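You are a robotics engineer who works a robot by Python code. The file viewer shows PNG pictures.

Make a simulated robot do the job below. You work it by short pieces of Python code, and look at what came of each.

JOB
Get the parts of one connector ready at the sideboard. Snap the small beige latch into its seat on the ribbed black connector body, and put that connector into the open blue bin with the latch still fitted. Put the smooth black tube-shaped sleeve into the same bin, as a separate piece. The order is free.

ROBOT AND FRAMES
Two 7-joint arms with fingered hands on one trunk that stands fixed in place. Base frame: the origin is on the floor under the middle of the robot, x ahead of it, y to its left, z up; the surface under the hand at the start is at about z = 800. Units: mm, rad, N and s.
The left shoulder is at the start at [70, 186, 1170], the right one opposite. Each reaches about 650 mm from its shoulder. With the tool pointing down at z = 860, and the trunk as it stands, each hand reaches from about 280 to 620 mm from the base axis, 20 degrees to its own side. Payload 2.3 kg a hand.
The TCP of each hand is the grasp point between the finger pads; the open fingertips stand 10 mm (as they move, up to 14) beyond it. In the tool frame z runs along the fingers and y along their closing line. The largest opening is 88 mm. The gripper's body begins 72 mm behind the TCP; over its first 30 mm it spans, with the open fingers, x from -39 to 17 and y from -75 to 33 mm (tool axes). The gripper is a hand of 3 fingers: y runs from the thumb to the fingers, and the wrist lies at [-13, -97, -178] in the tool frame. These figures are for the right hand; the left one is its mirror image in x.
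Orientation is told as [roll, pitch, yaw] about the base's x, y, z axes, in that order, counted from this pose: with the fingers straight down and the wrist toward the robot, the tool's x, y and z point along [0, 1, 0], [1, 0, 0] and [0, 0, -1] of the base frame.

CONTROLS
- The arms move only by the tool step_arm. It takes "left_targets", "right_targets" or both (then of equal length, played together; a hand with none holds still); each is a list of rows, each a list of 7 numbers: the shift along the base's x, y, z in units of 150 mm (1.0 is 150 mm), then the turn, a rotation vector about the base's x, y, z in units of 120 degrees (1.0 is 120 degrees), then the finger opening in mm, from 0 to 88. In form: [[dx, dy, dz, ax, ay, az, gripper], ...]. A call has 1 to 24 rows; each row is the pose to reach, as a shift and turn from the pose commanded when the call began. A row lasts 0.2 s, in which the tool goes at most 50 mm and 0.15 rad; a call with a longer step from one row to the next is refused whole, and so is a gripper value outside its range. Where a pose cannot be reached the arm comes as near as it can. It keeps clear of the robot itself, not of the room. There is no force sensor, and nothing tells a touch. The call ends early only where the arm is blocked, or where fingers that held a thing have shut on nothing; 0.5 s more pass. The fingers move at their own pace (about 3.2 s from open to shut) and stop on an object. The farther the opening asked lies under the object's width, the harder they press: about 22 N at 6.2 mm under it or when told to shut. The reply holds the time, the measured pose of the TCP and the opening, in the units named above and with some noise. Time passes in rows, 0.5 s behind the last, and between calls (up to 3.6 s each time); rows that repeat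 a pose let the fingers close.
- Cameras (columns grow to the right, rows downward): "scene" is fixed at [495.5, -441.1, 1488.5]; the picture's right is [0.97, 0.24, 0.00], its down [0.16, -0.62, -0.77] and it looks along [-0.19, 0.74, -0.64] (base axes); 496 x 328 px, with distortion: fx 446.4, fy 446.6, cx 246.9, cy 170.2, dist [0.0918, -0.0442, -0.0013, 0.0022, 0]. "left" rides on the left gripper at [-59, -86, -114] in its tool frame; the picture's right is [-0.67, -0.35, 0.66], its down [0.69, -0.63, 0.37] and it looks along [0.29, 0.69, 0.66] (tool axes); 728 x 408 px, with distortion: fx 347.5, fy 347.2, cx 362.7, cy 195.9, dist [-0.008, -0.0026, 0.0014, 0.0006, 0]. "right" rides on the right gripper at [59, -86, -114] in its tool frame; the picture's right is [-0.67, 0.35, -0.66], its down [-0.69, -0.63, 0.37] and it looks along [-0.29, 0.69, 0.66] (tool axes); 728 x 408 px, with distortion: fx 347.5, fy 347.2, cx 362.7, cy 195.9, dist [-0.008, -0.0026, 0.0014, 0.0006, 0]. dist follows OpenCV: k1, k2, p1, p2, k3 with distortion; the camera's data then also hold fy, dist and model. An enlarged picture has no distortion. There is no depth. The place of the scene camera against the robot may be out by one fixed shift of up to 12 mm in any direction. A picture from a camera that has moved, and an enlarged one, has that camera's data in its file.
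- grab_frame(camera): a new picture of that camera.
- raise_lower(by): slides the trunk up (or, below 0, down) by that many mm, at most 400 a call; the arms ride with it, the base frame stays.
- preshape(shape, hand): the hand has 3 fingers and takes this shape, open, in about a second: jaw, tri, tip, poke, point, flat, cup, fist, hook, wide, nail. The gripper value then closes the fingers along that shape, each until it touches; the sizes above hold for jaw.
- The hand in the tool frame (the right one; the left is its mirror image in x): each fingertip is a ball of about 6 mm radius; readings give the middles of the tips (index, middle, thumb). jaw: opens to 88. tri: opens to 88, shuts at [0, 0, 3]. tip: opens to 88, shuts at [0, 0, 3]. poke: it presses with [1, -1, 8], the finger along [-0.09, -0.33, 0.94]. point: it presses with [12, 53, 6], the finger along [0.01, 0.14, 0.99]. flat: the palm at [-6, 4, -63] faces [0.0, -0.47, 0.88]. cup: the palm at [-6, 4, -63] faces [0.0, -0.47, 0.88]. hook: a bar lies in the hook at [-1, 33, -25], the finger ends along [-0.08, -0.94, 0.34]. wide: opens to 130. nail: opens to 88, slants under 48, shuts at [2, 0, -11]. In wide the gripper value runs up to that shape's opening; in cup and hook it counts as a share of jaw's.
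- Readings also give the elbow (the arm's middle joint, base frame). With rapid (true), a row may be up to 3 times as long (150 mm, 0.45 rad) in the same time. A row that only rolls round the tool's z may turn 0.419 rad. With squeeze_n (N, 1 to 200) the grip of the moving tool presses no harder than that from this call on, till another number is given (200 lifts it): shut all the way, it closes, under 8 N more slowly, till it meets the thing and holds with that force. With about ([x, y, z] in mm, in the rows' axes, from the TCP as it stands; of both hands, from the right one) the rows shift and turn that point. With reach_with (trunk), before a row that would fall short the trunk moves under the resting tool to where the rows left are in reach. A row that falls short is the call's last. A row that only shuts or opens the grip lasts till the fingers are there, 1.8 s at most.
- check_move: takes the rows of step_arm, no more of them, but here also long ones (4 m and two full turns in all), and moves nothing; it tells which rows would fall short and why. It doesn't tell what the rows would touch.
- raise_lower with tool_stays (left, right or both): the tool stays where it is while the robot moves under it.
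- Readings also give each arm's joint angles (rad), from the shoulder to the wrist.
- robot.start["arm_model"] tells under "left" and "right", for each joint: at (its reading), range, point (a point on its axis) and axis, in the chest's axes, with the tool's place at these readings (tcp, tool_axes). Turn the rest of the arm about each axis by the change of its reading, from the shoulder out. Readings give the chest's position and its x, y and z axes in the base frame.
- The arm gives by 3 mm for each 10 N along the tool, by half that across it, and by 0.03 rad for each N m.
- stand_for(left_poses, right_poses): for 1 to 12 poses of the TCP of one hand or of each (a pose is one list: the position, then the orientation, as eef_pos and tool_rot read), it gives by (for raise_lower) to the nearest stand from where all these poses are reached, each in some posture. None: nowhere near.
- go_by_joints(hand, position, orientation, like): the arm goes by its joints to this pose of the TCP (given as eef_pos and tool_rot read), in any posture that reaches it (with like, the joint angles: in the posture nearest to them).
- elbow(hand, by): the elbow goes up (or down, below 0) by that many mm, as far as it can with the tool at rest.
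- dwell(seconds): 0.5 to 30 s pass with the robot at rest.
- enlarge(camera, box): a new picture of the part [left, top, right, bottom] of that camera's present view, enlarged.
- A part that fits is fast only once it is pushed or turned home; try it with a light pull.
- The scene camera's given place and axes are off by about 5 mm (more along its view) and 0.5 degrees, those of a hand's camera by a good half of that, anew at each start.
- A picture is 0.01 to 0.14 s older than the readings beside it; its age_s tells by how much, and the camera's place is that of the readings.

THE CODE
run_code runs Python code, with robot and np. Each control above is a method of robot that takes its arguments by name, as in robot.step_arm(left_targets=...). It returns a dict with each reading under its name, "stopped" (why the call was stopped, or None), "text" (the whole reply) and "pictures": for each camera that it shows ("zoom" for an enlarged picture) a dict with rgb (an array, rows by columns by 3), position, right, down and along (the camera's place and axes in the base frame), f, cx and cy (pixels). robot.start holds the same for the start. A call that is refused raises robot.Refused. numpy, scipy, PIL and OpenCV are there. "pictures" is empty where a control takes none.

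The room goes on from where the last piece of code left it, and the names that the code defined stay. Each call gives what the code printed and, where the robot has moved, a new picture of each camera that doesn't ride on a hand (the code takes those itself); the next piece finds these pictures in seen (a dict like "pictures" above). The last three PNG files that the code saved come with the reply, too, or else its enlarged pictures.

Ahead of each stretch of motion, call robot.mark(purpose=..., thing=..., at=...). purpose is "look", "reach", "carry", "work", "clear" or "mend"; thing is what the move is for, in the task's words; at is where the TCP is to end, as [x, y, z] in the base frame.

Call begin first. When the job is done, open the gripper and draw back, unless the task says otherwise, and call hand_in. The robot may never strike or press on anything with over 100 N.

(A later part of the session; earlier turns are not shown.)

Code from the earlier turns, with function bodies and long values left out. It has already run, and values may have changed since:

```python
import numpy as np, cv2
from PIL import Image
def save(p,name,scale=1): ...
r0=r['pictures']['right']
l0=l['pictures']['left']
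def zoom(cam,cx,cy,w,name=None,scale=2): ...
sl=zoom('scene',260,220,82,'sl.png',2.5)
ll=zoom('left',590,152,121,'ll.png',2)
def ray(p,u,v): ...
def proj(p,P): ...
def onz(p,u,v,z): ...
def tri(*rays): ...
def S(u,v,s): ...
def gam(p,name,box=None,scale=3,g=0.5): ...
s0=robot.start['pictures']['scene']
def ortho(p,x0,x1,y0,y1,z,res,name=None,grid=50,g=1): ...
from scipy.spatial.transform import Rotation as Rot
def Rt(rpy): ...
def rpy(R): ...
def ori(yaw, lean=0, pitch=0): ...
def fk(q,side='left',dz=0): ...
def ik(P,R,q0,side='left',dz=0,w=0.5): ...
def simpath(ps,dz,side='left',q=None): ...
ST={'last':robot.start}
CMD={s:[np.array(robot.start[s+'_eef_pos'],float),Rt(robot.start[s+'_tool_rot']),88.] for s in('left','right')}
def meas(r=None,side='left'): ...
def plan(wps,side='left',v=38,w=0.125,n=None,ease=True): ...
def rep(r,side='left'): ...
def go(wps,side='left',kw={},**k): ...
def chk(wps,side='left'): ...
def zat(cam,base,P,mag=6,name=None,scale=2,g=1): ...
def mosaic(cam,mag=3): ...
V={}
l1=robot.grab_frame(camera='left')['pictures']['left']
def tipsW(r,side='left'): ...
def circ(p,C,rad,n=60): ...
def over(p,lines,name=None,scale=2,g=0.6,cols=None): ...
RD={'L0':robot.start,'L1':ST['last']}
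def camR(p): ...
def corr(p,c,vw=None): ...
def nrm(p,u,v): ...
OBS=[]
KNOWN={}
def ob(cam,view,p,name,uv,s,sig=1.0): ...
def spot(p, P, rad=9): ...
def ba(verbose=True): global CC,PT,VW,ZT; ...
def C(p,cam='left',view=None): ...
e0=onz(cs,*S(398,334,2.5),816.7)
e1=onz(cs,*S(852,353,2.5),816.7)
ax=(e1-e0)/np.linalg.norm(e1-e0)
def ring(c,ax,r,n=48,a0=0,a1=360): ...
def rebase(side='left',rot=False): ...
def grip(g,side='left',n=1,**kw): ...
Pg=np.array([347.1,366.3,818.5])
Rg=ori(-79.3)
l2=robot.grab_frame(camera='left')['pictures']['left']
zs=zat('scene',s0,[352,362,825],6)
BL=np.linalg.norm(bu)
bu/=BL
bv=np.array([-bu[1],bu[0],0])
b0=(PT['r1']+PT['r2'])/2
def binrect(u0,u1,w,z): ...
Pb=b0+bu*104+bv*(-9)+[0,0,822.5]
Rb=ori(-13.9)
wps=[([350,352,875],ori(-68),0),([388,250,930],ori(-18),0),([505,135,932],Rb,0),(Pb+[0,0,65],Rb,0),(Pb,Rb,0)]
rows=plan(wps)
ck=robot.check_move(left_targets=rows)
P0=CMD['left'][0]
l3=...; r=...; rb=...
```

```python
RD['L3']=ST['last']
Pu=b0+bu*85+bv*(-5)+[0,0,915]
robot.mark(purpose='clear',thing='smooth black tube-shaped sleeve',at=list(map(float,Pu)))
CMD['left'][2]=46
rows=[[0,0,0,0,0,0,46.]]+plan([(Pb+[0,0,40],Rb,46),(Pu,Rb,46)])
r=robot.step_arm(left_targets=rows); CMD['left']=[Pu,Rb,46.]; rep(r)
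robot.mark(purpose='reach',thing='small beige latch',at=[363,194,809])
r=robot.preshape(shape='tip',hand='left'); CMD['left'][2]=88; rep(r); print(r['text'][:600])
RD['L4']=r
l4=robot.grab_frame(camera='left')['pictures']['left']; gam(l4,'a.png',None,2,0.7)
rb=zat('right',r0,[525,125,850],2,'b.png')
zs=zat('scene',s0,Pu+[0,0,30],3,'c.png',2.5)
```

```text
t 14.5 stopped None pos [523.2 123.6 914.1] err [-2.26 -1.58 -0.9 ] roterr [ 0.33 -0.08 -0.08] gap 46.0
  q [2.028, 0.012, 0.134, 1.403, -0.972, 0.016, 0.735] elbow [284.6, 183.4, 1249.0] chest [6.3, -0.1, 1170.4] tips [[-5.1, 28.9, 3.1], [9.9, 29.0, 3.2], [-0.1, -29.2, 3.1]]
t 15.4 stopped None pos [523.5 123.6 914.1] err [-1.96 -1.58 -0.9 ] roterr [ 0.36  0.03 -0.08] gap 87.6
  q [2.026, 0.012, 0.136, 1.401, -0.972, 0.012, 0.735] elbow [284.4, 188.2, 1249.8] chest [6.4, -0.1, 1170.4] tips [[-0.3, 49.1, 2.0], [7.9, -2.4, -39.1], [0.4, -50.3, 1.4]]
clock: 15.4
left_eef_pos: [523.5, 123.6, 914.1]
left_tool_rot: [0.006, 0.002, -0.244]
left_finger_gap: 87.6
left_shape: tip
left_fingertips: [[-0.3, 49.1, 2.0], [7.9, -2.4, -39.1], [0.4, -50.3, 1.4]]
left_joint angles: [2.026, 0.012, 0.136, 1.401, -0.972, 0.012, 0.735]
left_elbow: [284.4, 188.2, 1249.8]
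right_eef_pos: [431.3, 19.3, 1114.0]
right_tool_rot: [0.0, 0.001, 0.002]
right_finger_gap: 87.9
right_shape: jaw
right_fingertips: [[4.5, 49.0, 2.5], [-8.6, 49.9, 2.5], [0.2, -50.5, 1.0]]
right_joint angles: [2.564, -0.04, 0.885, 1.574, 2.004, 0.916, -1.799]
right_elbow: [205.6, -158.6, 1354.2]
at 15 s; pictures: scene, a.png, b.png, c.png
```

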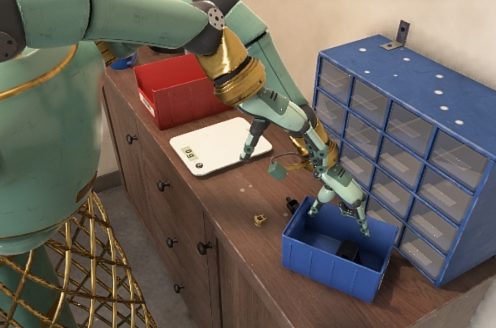

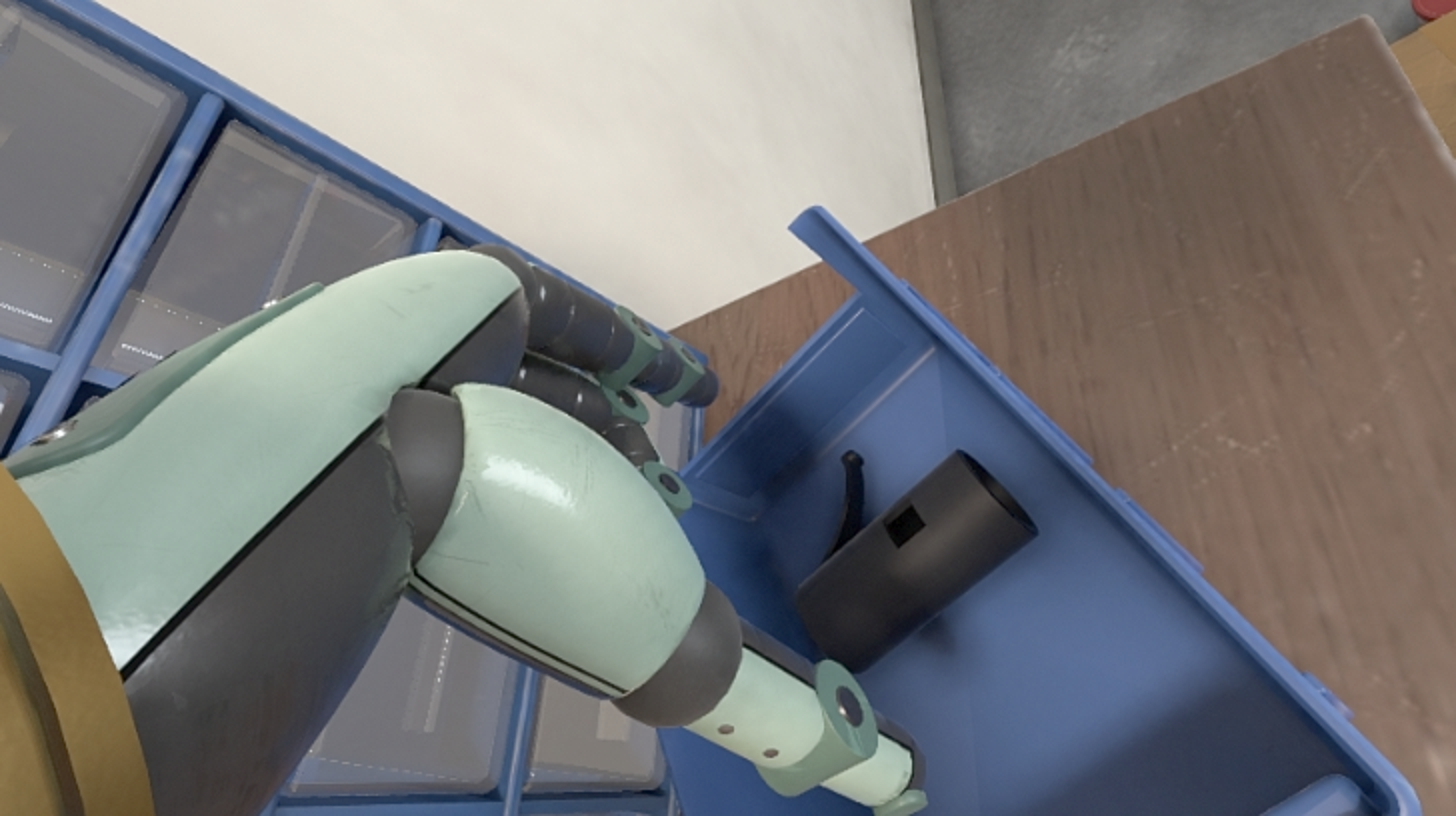

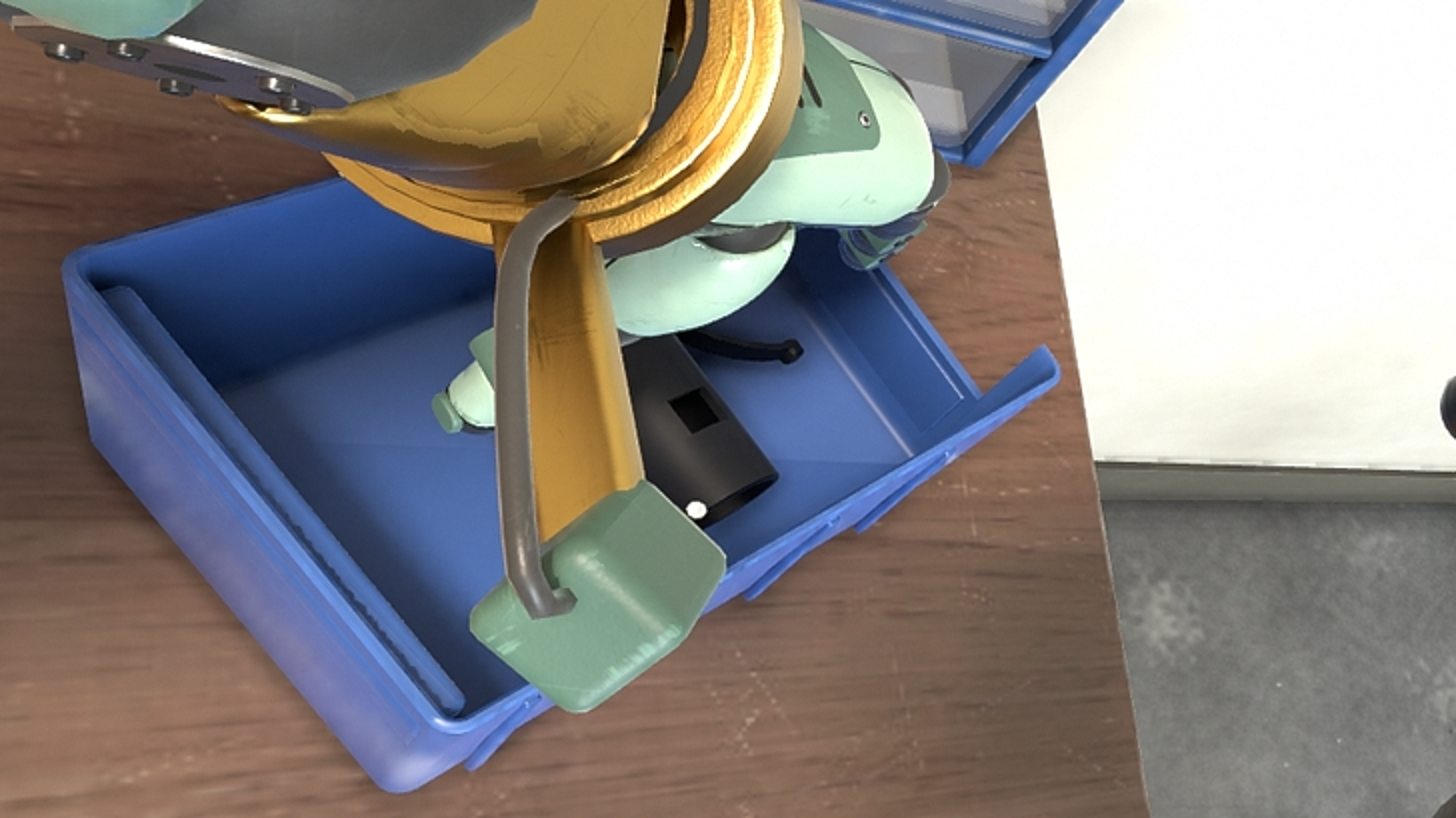

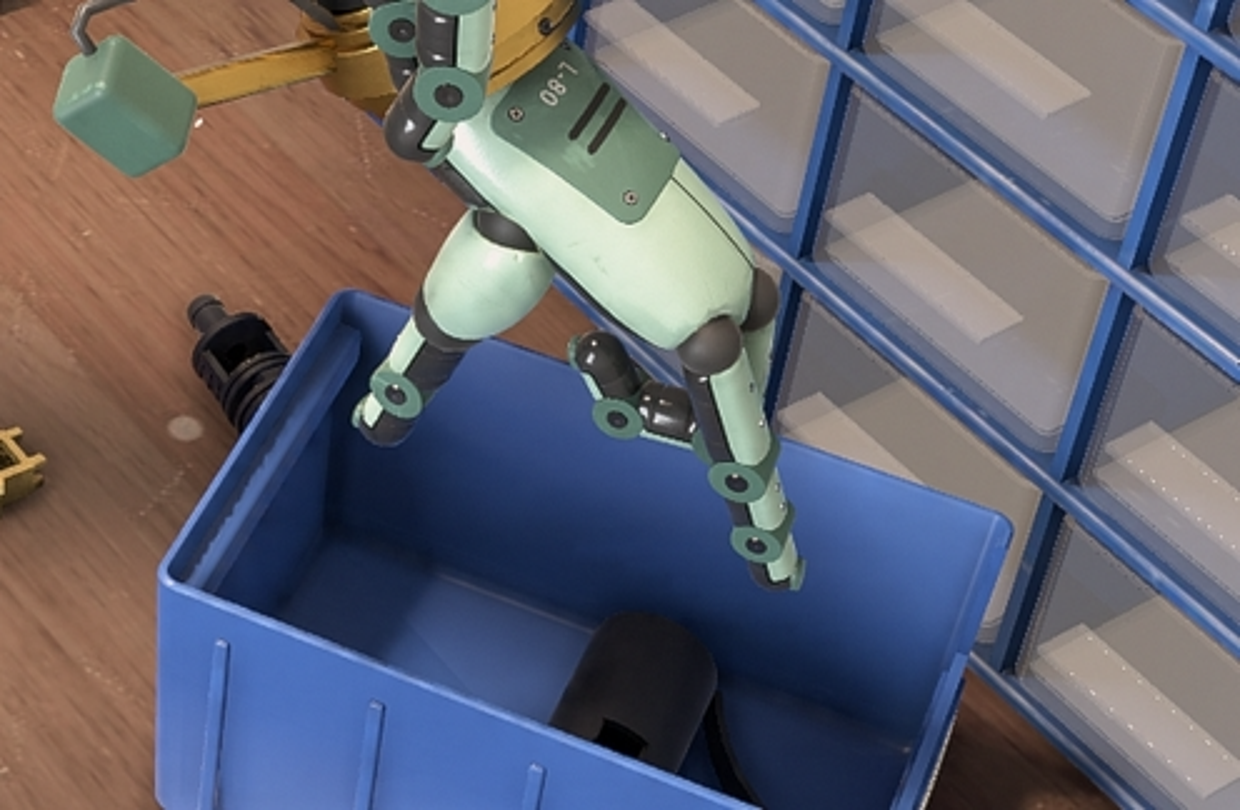

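```python
V['L4']=[zat('left',l4,P,6) for P in [PT['r1'],PT['r1']+bu*BL]]
V['S4']=[zat('scene',s0,t,6) for t in tipsW(RD['L4'])]
Lm=(PT['capL']+PT['capR'])/2; print(Lm)
Rl=ori(-45,-45)
Ppre=np.array([360,191,836.])
for via in ([([405,175,912],ori(-25,-10,3),45)],[([410,180,912],ori(-18,-15,3),45)],[([410,180,912],ori(-30,-20,5),45)]):
    wps=via+[(Ppre,Rl,36)]
    rows=plan(wps); ck=robot.check_move(left_targets=rows); print(len(rows),ck['text'])
    P0,Rc,_=CMD['left']
    for x in rows:
        X=P0+np.array(x[:3])*150; R=Rot.from_rotvec(np.array(x[3:6])*np.radians(120)).as_matrix()@Rc
        I=X+R@[0,50,2]; Th=X+R@[0,-50,2]
        print('  idx u %.0f v %.0f z %.0f | thumb u %.0f z %.0f'%((I-b0)@bu,(I-b0)@bv,I[2],(Th-b0)@bu,Th[2]))
```

```text
[363.32 194.5  812.58]
12 every row is in reach
left fingertips at the last pose, as now bent (base frame): [[395.0, 157.0, 834.0], [342.0, 178.0, 868.0], [324.0, 227.0, 835.0]]
  idx u 125 v -4 z 913 | thumb u 25 z 913
  idx u 94 v -1 z 912 | thumb u -6 z 913
  idx u 53 v 3 z 911 | thumb u -47 z 913
  idx u 21 v 5 z 909 | thumb u -78 z 913
  idx u 2 v 5 z 907 | thumb u -96 z 912
  idx u -11 v 4 z 902 | thumb u -108 z 908
  idx u -22 v 3 z 893 | thumb u -118 z 899
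  idx u -32 v 2 z 882 | thumb u -126 z 886
  idx u -40 v -0 z 868 | thumb u -131 z 870
  idx u -45 v -3 z 851 | thumb u -134 z 853
  idx u -47 v -5 z 839 | thumb u -134 z 839
  idx u -48 v -5 z 835 | thumb u -133 z 835
12 every row is in reach
left fingertips at the last pose, as now bent (base frame): [[395.0, 157.0, 834.0], [342.0, 178.0, 868.0], [324.0, 227.0, 835.0]]
  idx u 125 v -3 z 913 | thumb u 25 z 913
  idx u 94 v 4 z 912 | thumb u -6 z 914
  idx u 55 v 12 z 911 | thumb u -45 z 914
  idx u 24 v 17 z 909 | thumb u -76 z 913
  idx u 5 v 18 z 907 | thumb u -94 z 912
  idx u -8 v 16 z 902 | thumb u -107 z 907
  idx u -19 v 13 z 894 | thumb u -118 z 898
  idx u -30 v 9 z 882 | thumb u -127 z 885
  idx u -38 v 4 z 868 | thumb u -132 z 870
  idx u -44 v -1 z 852 | thumb u -135 z 852
  idx u -47 v -4 z 839 | thumb u -134 z 839
  idx u -48 v -5 z 835 | thumb u -133 z 835
10 every row is in reach
left fingertips at the last pose, as now bent (base frame): [[395.0, 157.0, 834.0], [342.0, 178.0, 868.0], [324.0, 227.0, 835.0]]
  idx u 123 v -3 z 913 | thumb u 23 z 913
  idx u 88 v 2 z 911 | thumb u -11 z 914
  idx u 51 v 7 z 910 | thumb u -48 z 914
  idx u 21 v 9 z 907 | thumb u -76 z 914
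  idx u 1 v 8 z 904 | thumb u -95 z 913
  idx u -16 v 5 z 895 | thumb u -110 z 904
  idx u -31 v 2 z 880 | thumb u -123 z 887
  idx u -42 v -2 z 860 | thumb u -131 z 864
  idx u -47 v -5 z 841 | thumb u -134 z 842
  idx u -48 v -5 z 835 | thumb u -133 z 835
at 15 s; pictures: scene, 099_zoom.png, 100_zoom.png, 101_zoom.png
```

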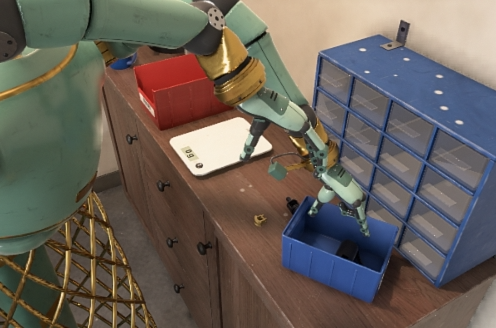

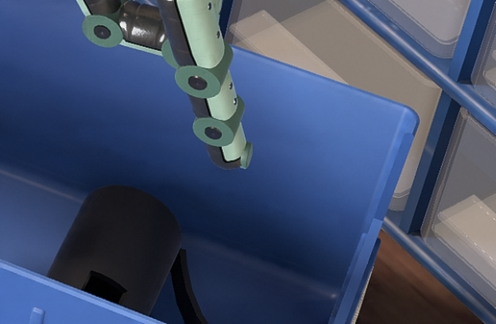

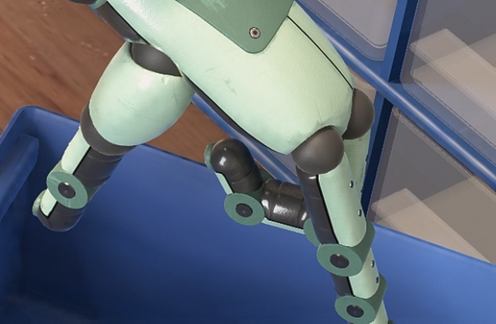

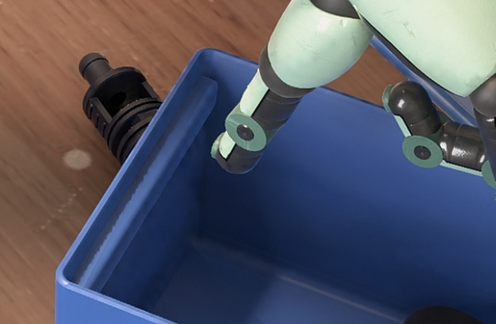

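```python
wps=[([405,180,914],ori(-20,-15,3),42),(Ppre,Rl,36)]
rows=plan(wps)
def row(P,R,g,side='left'):
    P0,Rc,_=CMD[side]
    return [*map(float,(np.array(P)-P0)/150),*map(float,Rot.from_matrix(R@Rc.T).as_rotvec()/np.radians(120)),float(g)]
ck=robot.check_move(left_targets=rows+[row([362,193,809],Rl,36),row([385,215,860],ori(0,0),20),row([434,250,850],ori(42,45),20),row([434,250,820],ori(42,45),20),row([434,250,920],ori(42,30),20)]); print(ck['text'])
if 'every row' in ck['text']:
    r=go(wps); RD['L5']=r
    l5=robot.grab_frame(camera='left')['pictures']['left']; gam(l5,'a.png',None,2,0.7)
    zs5=zat('scene',s0,[360,195,825],6); over(C(zs5,'scene'),[circ(C(zs5,'scene'),t,6) for t in tipsW(r)],'b.png',2.5,0.8)
```

```text
every row is in reach
left fingertips at the last pose, as now bent (base frame): [[470.0, 282.0, 918.0], [413.0, 267.0, 949.0], [396.0, 216.0, 919.0]]
11 rows
t 18.8 stopped None pos [357.9 188.5 836.4] err [-2.1 -2.5  0.4] roterr [ 0.35 -0.19 -0.03] gap 36.6
  q [1.616, -0.211, -0.068, 2.204, 0.105, 1.555, -0.874] elbow [293.9, 137.6, 1158.6] chest [5.0, 0.0, 1171.2] tips [[-0.4, 23.5, 2.2], [7.3, -3.4, -39.1], [-0.3, -23.9, 1.6]]
at 19 s; pictures: scene, a.png, b.png
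```

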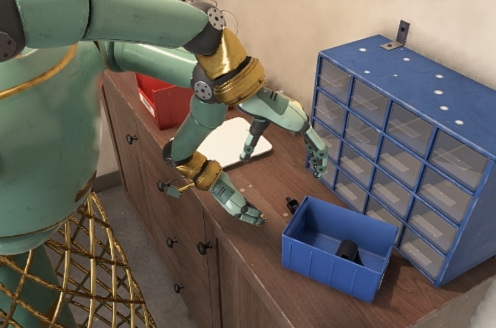

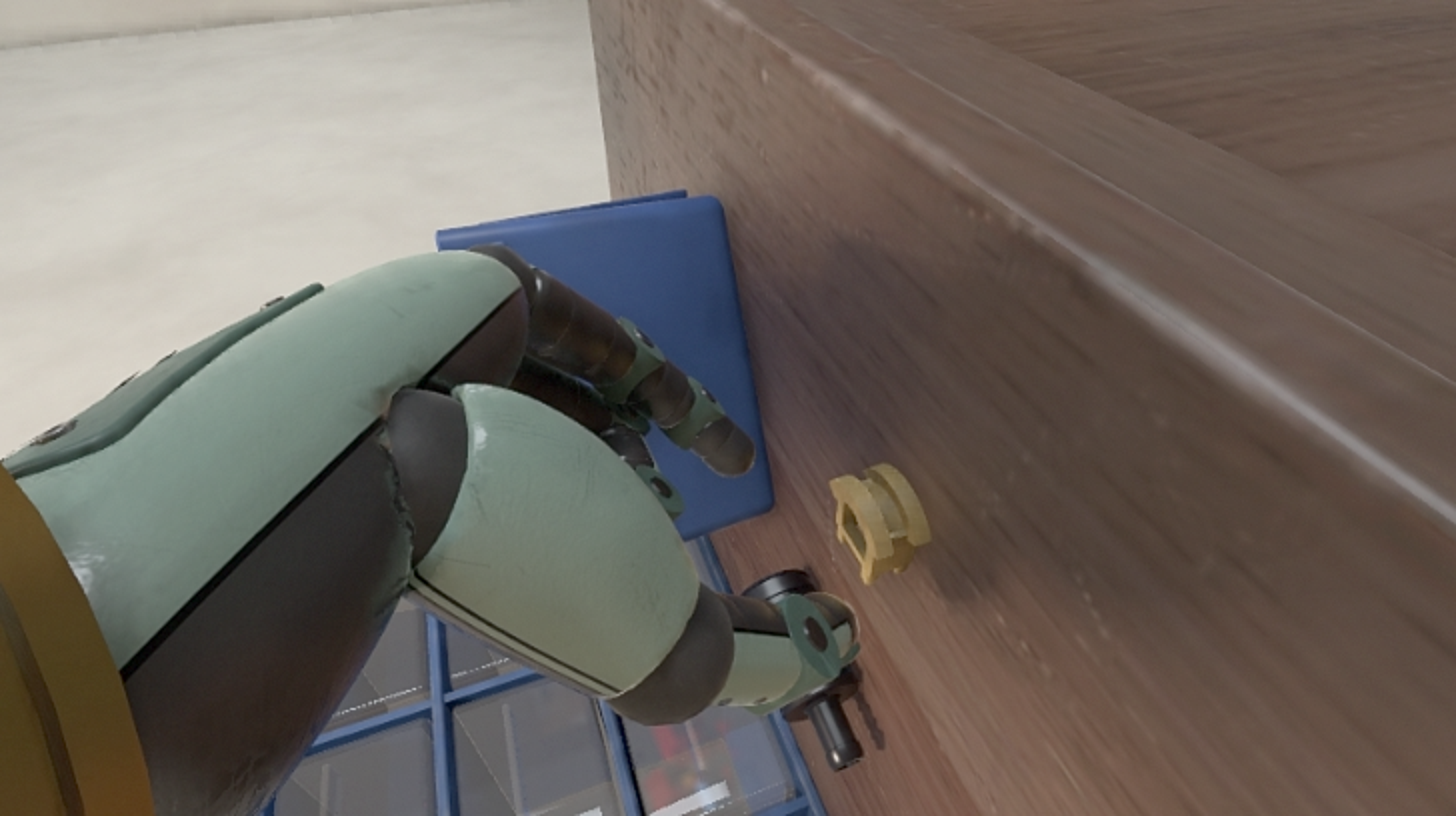

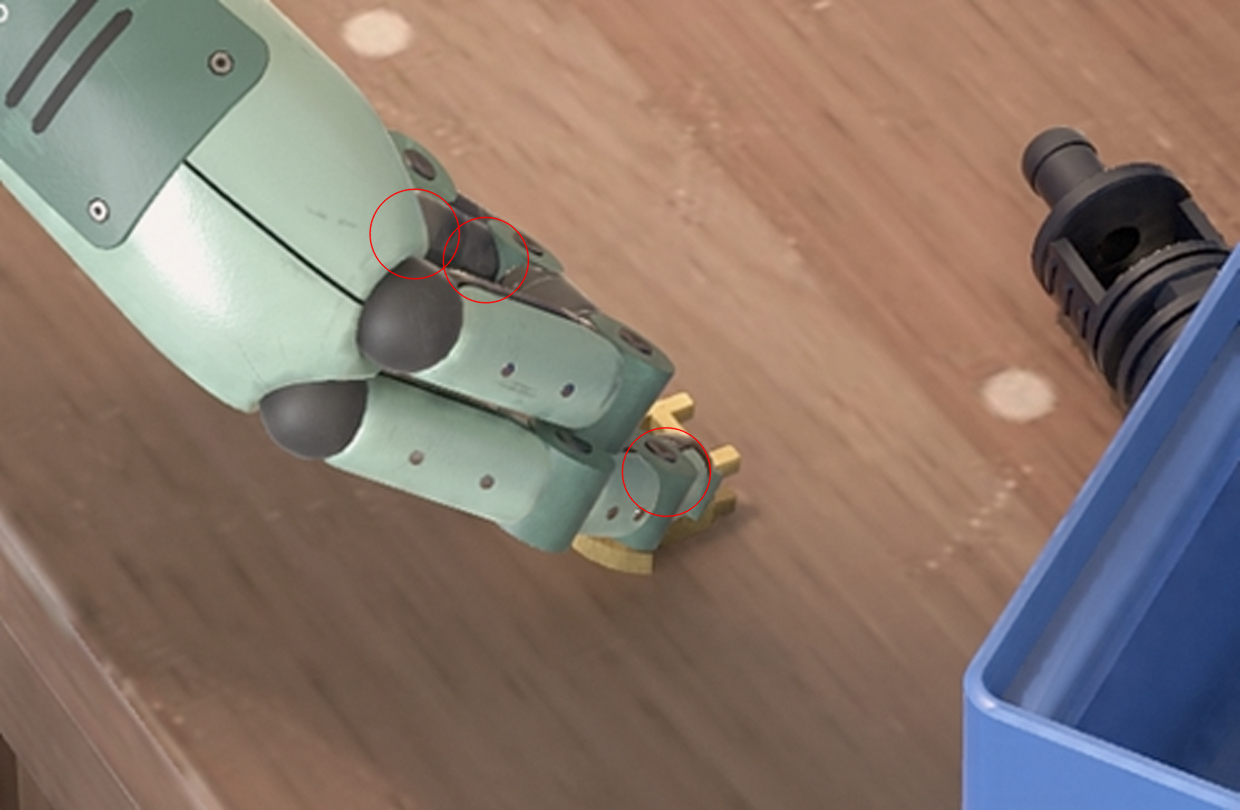

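```python
c5=C(l5)
V['L5']=[zat('left',c5,P,6) for P in [(363,194.5,806),(432,252,813),PT['r1'],tipsW(r)[0],tipsW(r)[2],PT['C']]]
over(C(V['L5'][0]),[[PT['capL']],[PT['capR']]],'a.png',2,0.9)
gam(V['L5'][1],'b.png',None,2,0.5)
over(C(V['L2'][3]),[[PT['capL']],[PT['capR']]],'c.png',2,1)
```

```text
at 19 s; pictures: a.png, b.png, c.png
```

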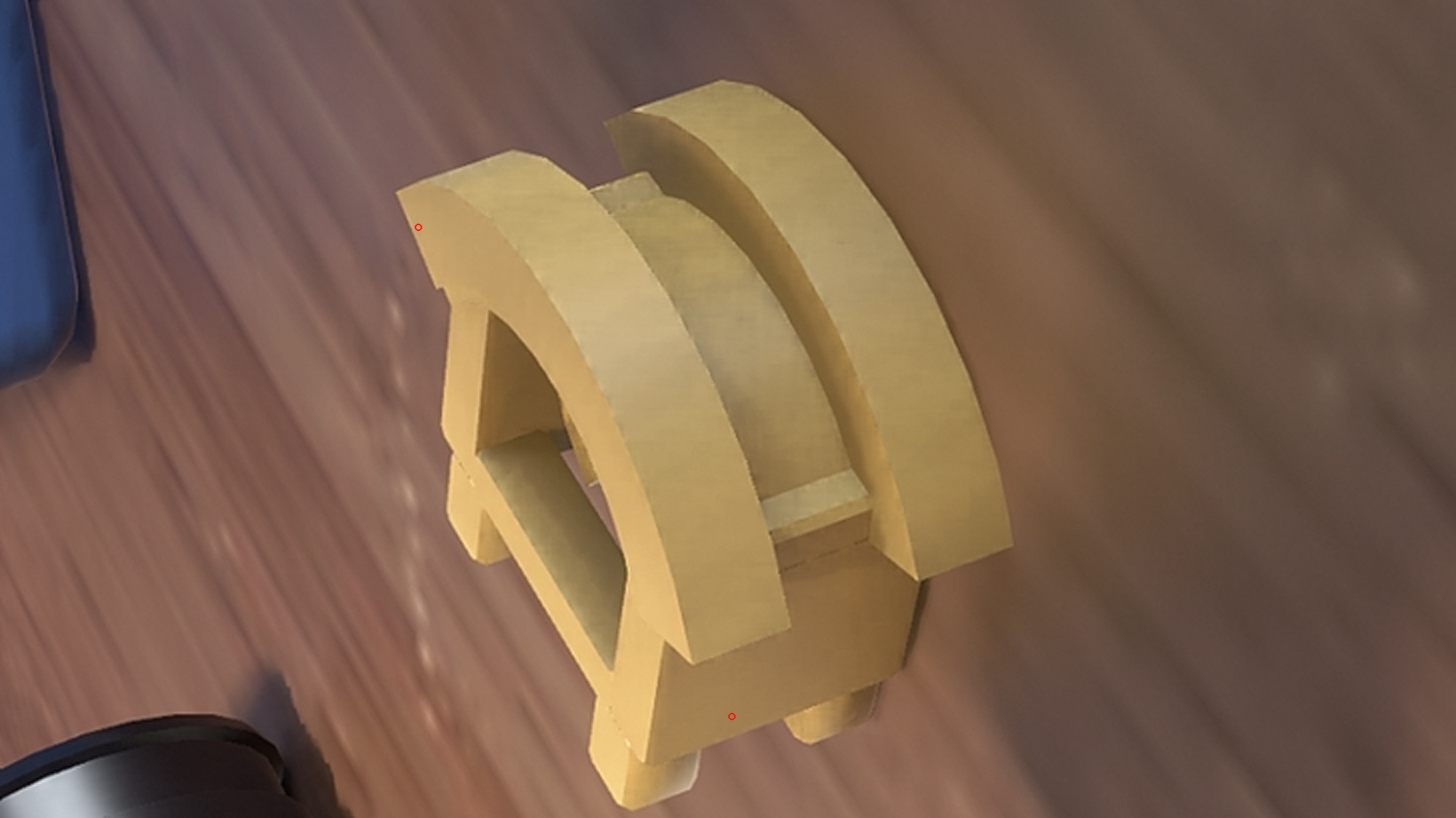

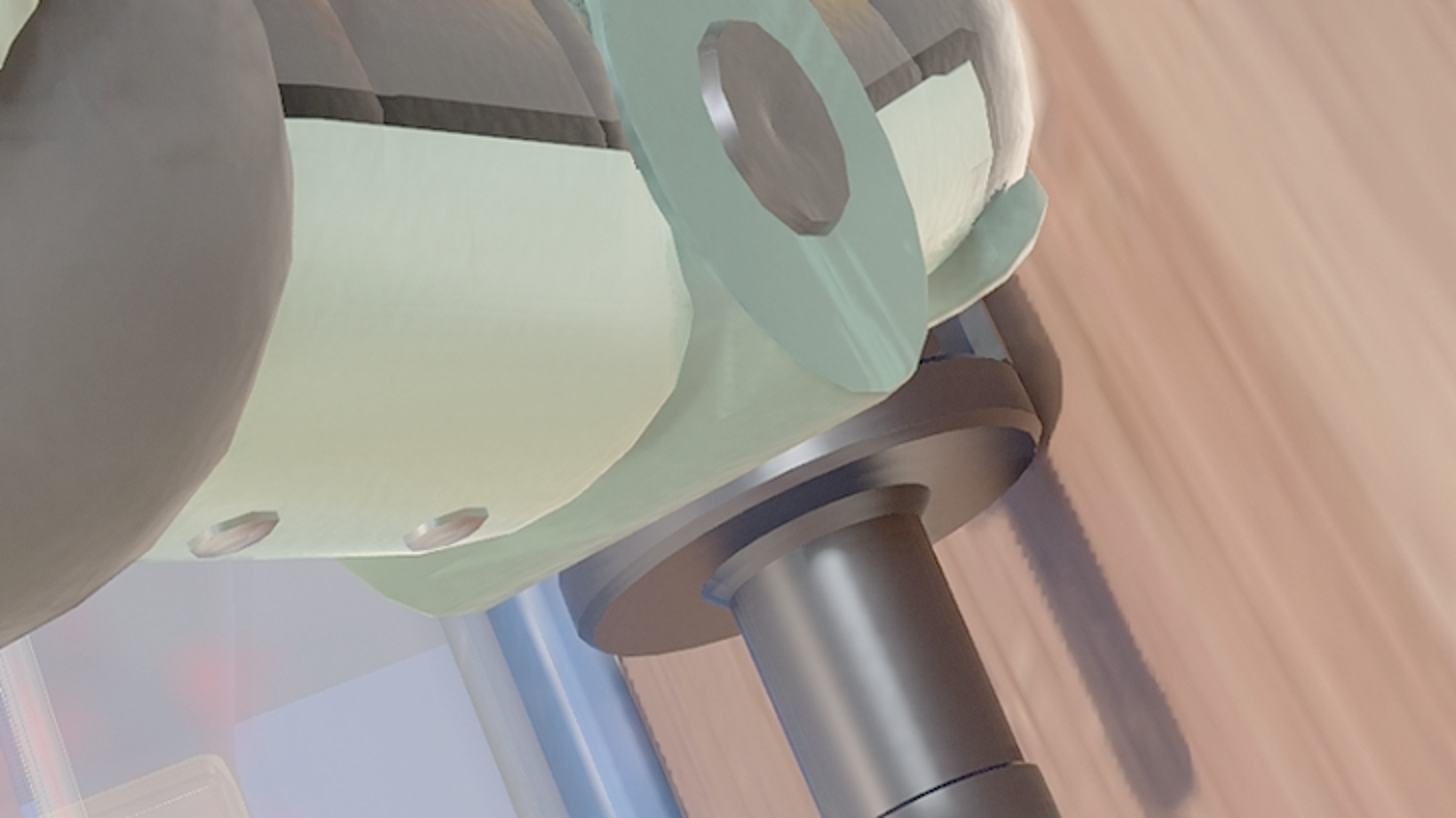

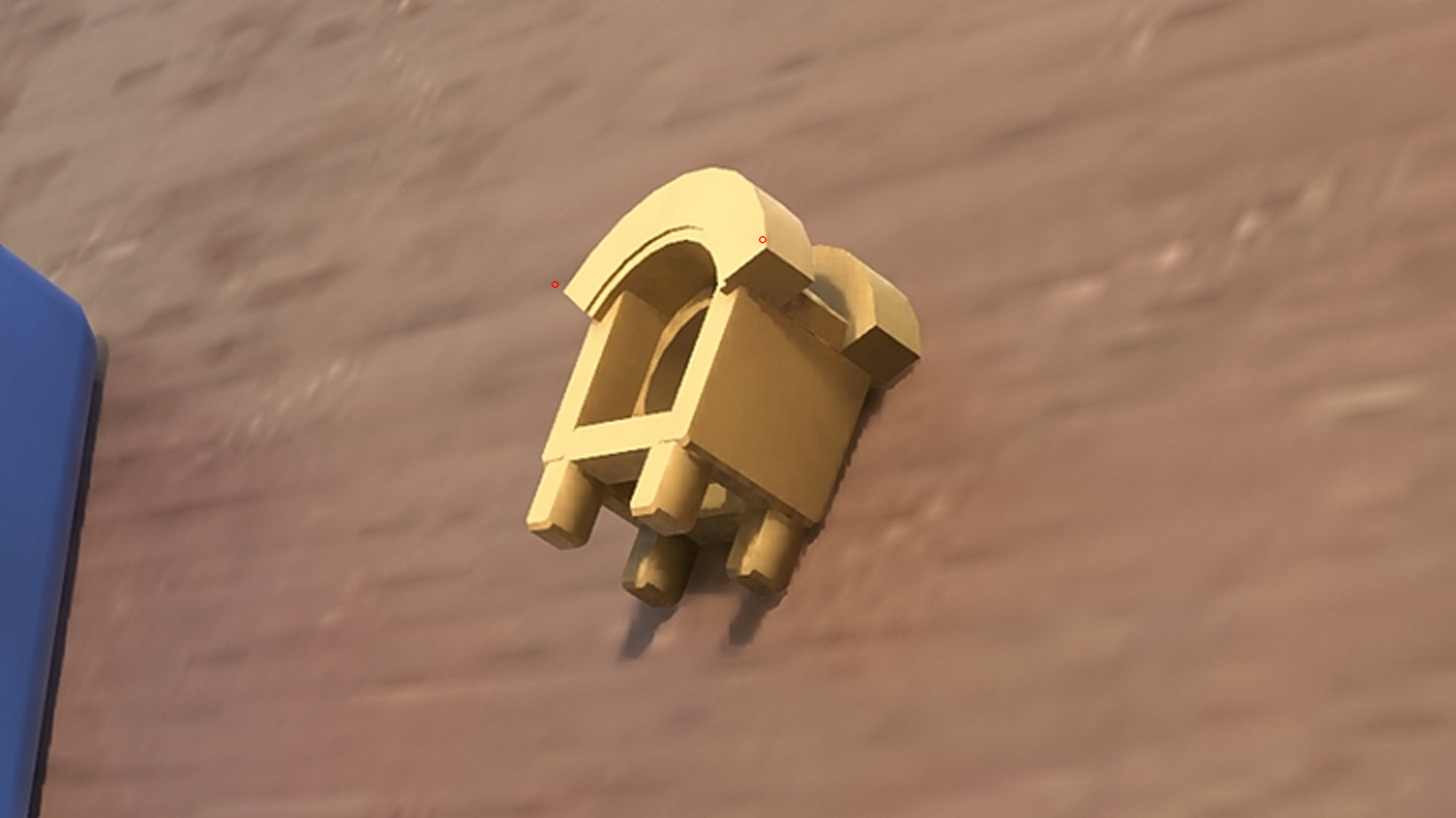

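```python
OBS[:]=[o for o in OBS if o[4] not in('capR','capL','t1')]
KNOWN.pop('t1')
F={'L5':(V['L5'][0],2,{'capR':(397,193),'capR2':(604,123),'capL':(692,663),'capL1':(790,627),'capL2':(918,581),'capL3':(1013,546),'winR':(477,454),'winL':(612,674)}),
'L2':(V['L2'][3],2,{'capR':(563,291),'capL':(767,248),'capL1':(814,281),'capL2':(877,326),'capL3':(921,357),'winR':(576,429),'winL':(671,410)}),
'L1':(V['L1'][3],2,{'capR':(644,432),'capL':(855,420),'capL1':(894,445),'capL2':(946,480),'capL3':(982,504),'winR':(663,564),'winL':(762,561)}),
'L0':(ll,2,{'capR':(1249,288.4),'capL':(1250,517),'capL1':(1257,535),'capL3':(1281,576),'winR':(1116.4,369.6),'winL':(1117,477.6)}),
'S':(sl,2.5,{'capR':(637,437),'capL':(554,335),'winL':(633,343),'winR':(674,392)})}
for v,(p,s,d) in F.items():
    for k,uv in d.items():
        if k!='capR2': ob('scene' if v=='S' else 'left',v,p,k,uv,s,0.8)
for nm,i in (('B',1),('C',2)):
    uv,X,rr=spot(C(V['L2'][i]),PT[nm],9 if nm!='C' else 7); print(nm,X,rr); ob('left','L2',V['L2'][i],nm,uv,1,1.5)
ba()
t5=tipsW(RD['L5'])
over(C(V['L5'][3]),[circ(C(V['L5'][3]),t,6) for t in t5],'a.png');over(C(V['L5'][4]),[circ(C(V['L5'][4]),t,6) for t in t5],'b.png')
t4=tipsW(RD['L4'])
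a=[over(C(p,'scene'),[circ(C(p,'scene'),t,6) for t in t4],None,4)[450:850,750:1250] for p in V['S4']]
Image.fromarray(np.hstack(a)).save('c.png')
for v,p in (('L0',l0),('L1',l1),('L2',l2),('L4',l4),('L5',l5)):
    P,R=meas(RD[v]); print(v,R.T@(p['position']-P),(R.T@camR(p)).T.ravel().round(4).tolist())
```

```text
B [304.41 286.85 799.82] 4.91784354694661
C [318.69 305.27 799.81] 3.2610938804947716
scene [ 5.37  1.31 -8.73] [-0.08 -0.1  -0.34] sd [1.53 1.6  2.69] [0.1  0.09 0.21]
left [-0.23 -0.47  6.38] [-0.32 -0.2   0.06] sd [0.61 0.69 0.79] [0.14 0.09 0.13]
right [ 0.71 -1.17 -0.31] [0.13 0.03 0.02] sd [2.14 1.8  2.84] [0.26 0.26 0.27]
L0 [-0.01  0.03  0.2 ] [ 0.02 -0.02 -0.03]
L1 [-0.2  -0.03 -0.21] [-0.02 -0.    0.02]
L2 [ 0.27 -0.47  0.06] [ 0.    0.   -0.01]
L5 [-0.26  0.33 -0.05] [0.   0.   0.05]
R0 [0.01 0.   0.01] [ 0.   -0.01  0.  ]
table 799.2721618303196 0.55109872115547 cost 19.82691096908868
A [415.62 233.22 799.27]
B [304.75 285.09 799.28]
C [319.15 303.79 799.27]
Rm [ 481.15   11.16 1111.32]
Rt [ 380.99   19.95 1113.07]
capL [355.95 202.   812.52]
capL1 [355.79 201.85 808.62]
capL2 [355.59 201.68 803.39]
capL3 [355.4  201.48 799.54]
capR [372.41 185.66 812.66]
i1 [343.31 329.85 858.77]
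m1 [356.94 331.97 859.59]
r1 [430.42  93.67 891.02]
r2 [459.44 206.53 889.8 ]
r3 [628.28 164.97 891.42]
w1 [341.18 367.63 832.19]
w2 [352.2  370.03 832.55]
w3 [354.56 357.67 829.7 ]
w4 [343.28 355.52 829.83]
winL [367.18 204.74 810.99]
winR [375.12 197.   811.  ]
L0 [ -59.53  -83.69 -114.26] [-0.6686, -0.3486, 0.6569, 0.6862, -0.6295, 0.3644, 0.2865, 0.6944, 0.6601]
L1 [ -58.68  -85.87 -115.06] [-0.6679, -0.3462, 0.6588, 0.6862, -0.6292, 0.365, 0.2881, 0.6958, 0.6579]
L2 [ -59.41  -86.69 -114.24] [-0.6689, -0.3458, 0.658, 0.6857, -0.6288, 0.3667, 0.2869, 0.6965, 0.6577]
L4 [ -56.42  -84.32 -115.47] [-0.6698, -0.3487, 0.6556, 0.6864, -0.6275, 0.3675, 0.2832, 0.6961, 0.6597]
L5 [ -59.09  -84.01 -113.03] [-0.6703, -0.3449, 0.657, 0.6846, -0.6291, 0.3682, 0.2864, 0.6966, 0.6578]
at 19 s; pictures: a.png, b.png, c.png
```

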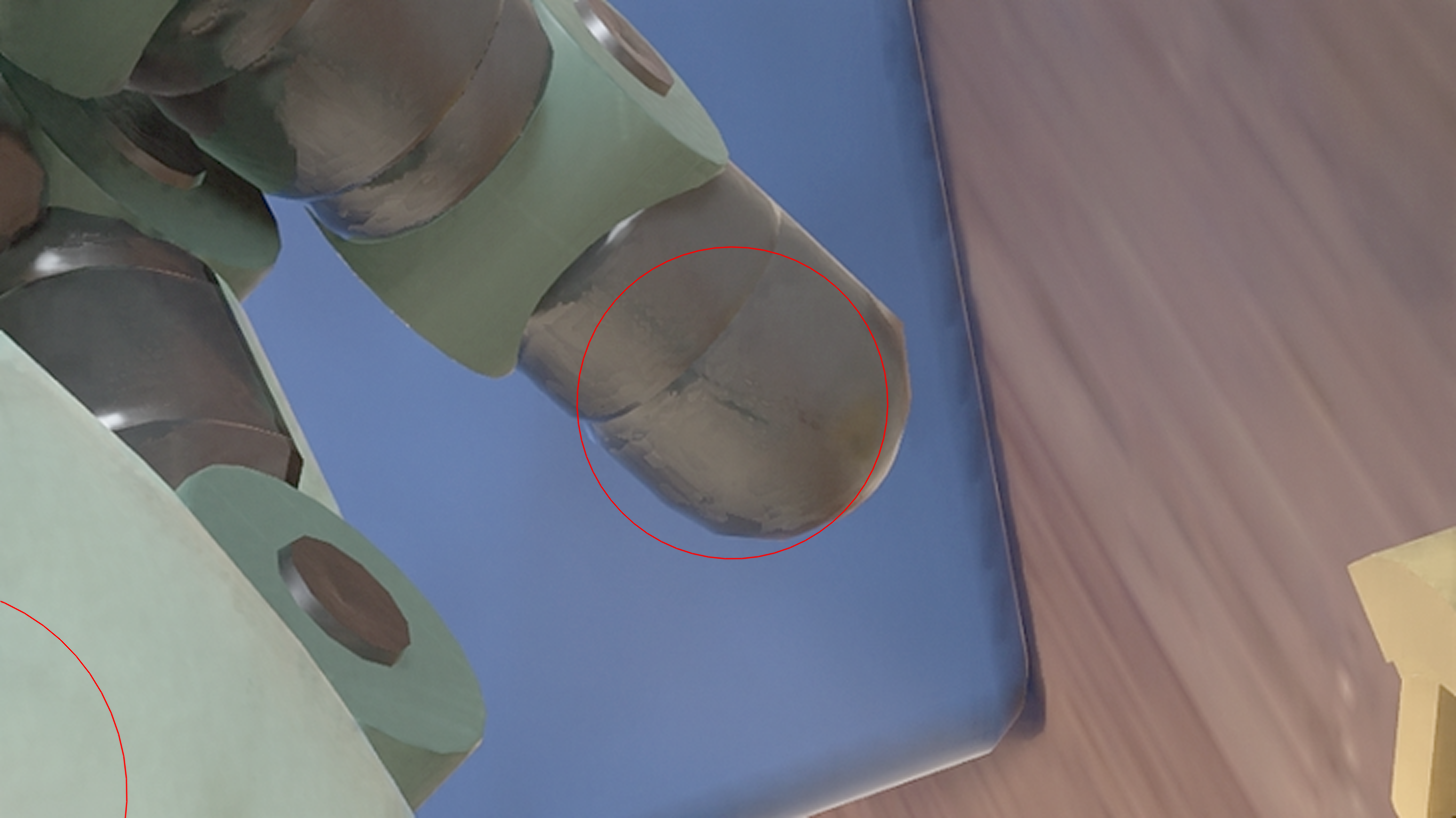

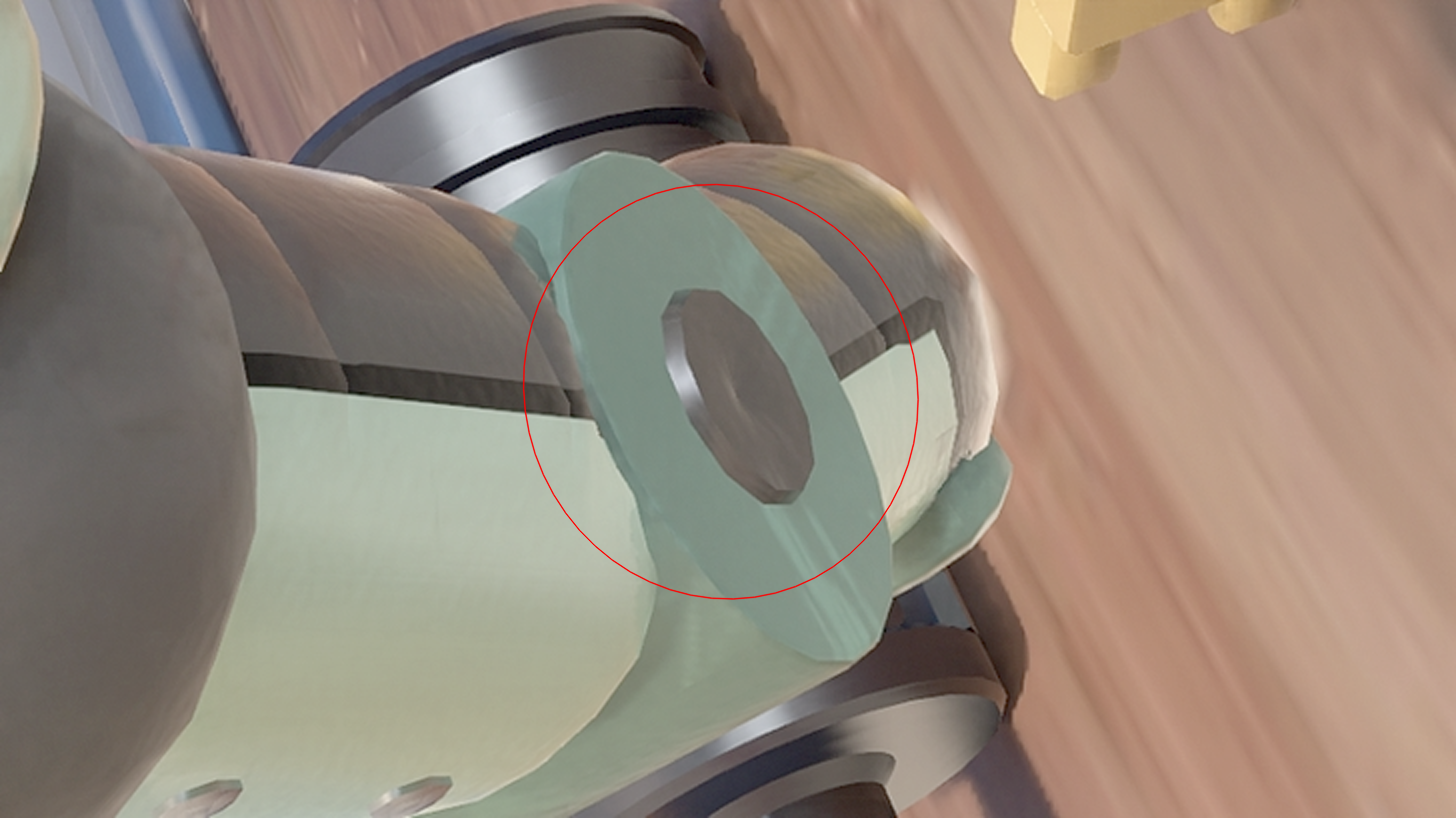

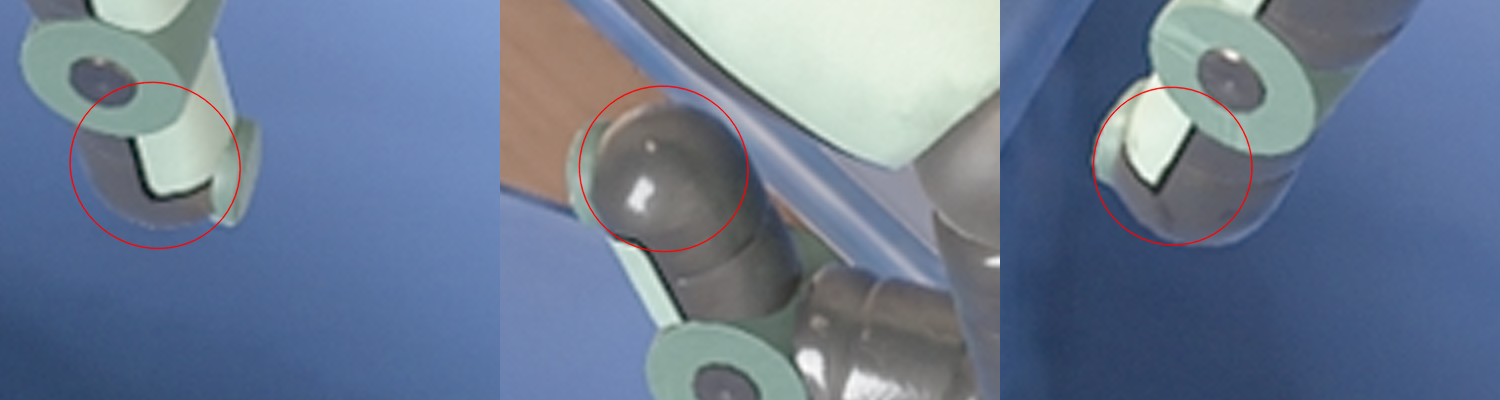

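```python
Ms=[meas(RD[v])[1].T@camR(p) for v,p in (('L0',l0),('L1',l1),('L2',l2),('L3',l3),('L4',l4),('L5',l5))]
MR=Rot.from_matrix(Ms).mean().as_matrix(); MP=np.array([-59.,-86,-114])
def toolpose(p):
    R=camR(p)@MR.T; return np.array(p['position'])-R@MP,R
for v,p in (('L0',l0),('L1',l1),('L2',l2),('L3',l3),('L4',l4),('L5',l5)):
    P,R=toolpose(p); print(v,P,np.degrees(rpy(R)),'reading-this',meas(RD[v])[0]-P)
print('cmd',CMD['left'][0],np.degrees(rpy(CMD['left'][1])))
print('right',r0['position']-Rt([0,0,0.002])@[59,-86,-114], rb['position'])
def tipsC(p,tips):
    P,R=toolpose(p); return [P+R@np.array(t) for t in tips]
T1=tipsC(l1,[[-4.8,30.2,3.0],[9,30.4,2.8]]); KNOWN['i1']=(T1[0],0.6);KNOWN['m1']=(T1[1],0.6)
T5=tipsC(l5,[[-0.2,23.8,2.6]]); KNOWN['i5']=(T5[0],0.6); ob('left','L5',V['L5'][3],'i5',(755,385),2,4)
T4=tipsC(l4,RD['L4']['left_fingertips']); KNOWN['i4']=(T4[0],0.7);KNOWN['m4']=(T4[1],0.7);KNOWN['t4']=(T4[2],0.7)
ob('scene','S',V['S4'][0],'i4',(750+163,450+150),4,1.5);ob('scene','S',V['S4'][1],'m4',(750+168,450+178),4,1.5);ob('scene','S',V['S4'][2],'t4',(750+200,450+160),4,1.5)
PR=r0['position']-Rt([0,0,0.002])@[59,-86,-114]
KNOWN['Rt']=(PR+Rt([0,0,0.002])@[0,-50.3,1],0.7);KNOWN['Rm']=(PR+Rt([0,0,0.002])@[-9,50,3],0.7)
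ba()
```

```text
L0 [ 256.11  371.39 1125.87] [-0.05  0.05 -0.01] reading-this [-2.11  0.41 -0.17]
L1 [343.   360.27 863.38] [  0.32  -0.1  -79.54] reading-this [-0.7   0.03 -1.28]
L2 [348.16 367.8  819.23] [  0.23  -0.26 -79.55] reading-this [ 0.34 -0.5  -0.43]
L3 [544.69 116.94 823.8 ] [ -0.26  -0.05 -14.17] reading-this [-1.69  0.66 -1.3 ]
L4 [525.77 125.3  915.47] [  0.25   0.12 -14.1 ] reading-this [-2.27 -1.7  -1.37]
L5 [359.81 187.37 835.77] [ 45.34  -0.02 -45.06] reading-this [-1.91  1.13  0.63]
cmd [360. 191. 836.] [ 45.   0. -45.]
right [ 433.02   19.27 1114.3 ] [ 346.9   78.  1228.4]
scene [  7.86   2.28 -10.53] [ 0.01 -0.21 -0.47] sd [1.42 1.52 2.06] [0.1  0.09 0.16]
left [-1.63 -0.47  6.48] [-0.29 -0.16 -0.07] sd [0.53 0.64 0.74] [0.13 0.09 0.12]
right [ 1.19 -1.72  0.13] [0.18 0.07 0.05] sd [2.18 1.84 2.85] [0.27 0.26 0.27]
L0 [-0.01 -0.05  0.24] [-0.01 -0.02 -0.05]
L1 [-0.2   0.02 -0.22] [-0.02 -0.01  0.04]
L2 [ 0.23 -0.45  0.08] [0. 0. 0.]
L5 [-0.1   0.36  0.01] [ 0.02 -0.    0.05]
R0 [0.02 0.   0.02] [ 0.   -0.01  0.  ]
table 800.3856700533163 0.46162007187481147 cost 26.998821233985964
A [416.57 233.   800.39]
B [305.61 284.82 800.39]
C [319.96 303.55 800.38]
Rm [ 482.83   10.76 1111.78]
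Rt [ 382.58   19.4  1113.62]
capL [356.94 201.72 813.49]
capL1 [356.77 201.56 809.59]
capL2 [356.56 201.37 804.35]
capL3 [356.37 201.17 800.48]
capR [373.46 185.34 813.62]
i1 [343.96 329.92 860.16]
i4 [573.07 112.97 913.26]
i5 [377.84 172.48 834.02]
m1 [357.66 332.   860.69]
m4 [525.05 132.32 953.41]
r1 [431.61  93.52 891.94]
r2 [460.53 206.39 890.75]
r3 [629.43 165.03 892.46]
t4 [477.78 137.55 913.73]
w1 [341.82 367.45 833.41]
w2 [352.81 369.86 833.75]
w3 [355.2  357.51 830.88]
w4 [343.95 355.36 831.02]
winL [368.18 204.47 811.95]
winR [376.14 196.71 811.96]
at 19 s; pictures: none, as the robot has not moved
```

```python
def look(tag=None):
    p=robot.grab_frame(camera='left')['pictures']['left']; P,R=toolpose(p)
    print('tool(cam)',P,'minus cmd',P-CMD['left'][0],'rot',np.degrees(Rot.from_matrix(R@CMD['left'][1].T).as_rotvec()))
    return p
CMD['left'][0]=toolpose(l5)[0]+VW['L5'][:3]
Pl=np.array([363.7,192.0,809.3]); Rl=ori(-44.8,-45)
robot.mark(purpose='reach',thing='small beige latch',at=list(map(float,Pl)))
r=go([(Pl+[-0.5,-0.5,13],Rl,36),(Pl,Rl,36)],n=4); RD['L6']=r
l6=look()
z6=zat('left',C(l6),[365,193,807],3.5)
over(C(z6),[circ(C(z6),t,6) for t in tipsC(l6,[[0,23.8,2.6],[0,-24.3,2.6]])]+[[PT[k]] for k in('capR','capL','capL1','capL2','capL3')],'a.png',2,0.9)
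zs6=zat('scene',s0,[362,195,815],6); over(C(zs6,'scene'),[circ(C(zs6,'scene'),t,6) for t in tipsC(l6,[[0,23.8,2.6],[0,-24.3,2.6]])],'b.png',2.5,0.8)
```

```text
4 rows
t 20.7 stopped None pos [363.  195.3 809.6] err [-0.7  3.3  0.3] roterr [ 0.23 -0.15 -0.23] gap 36.6
  q [1.52, -0.127, -0.056, 2.07, 0.054, 1.524, -0.941] elbow [294.0, 160.7, 1134.4] chest [5.2, 0.3, 1171.7] tips [[-0.4, 23.5, 2.2], [7.3, -3.4, -39.1], [-0.3, -23.9, 1.6]]
tool(cam) [363.58 194.2  810.77] minus cmd [-0.12  2.2   1.47] rot [ 0.33 -0.12 -0.16]
at 21 s; pictures: scene, a.png, b.png
```

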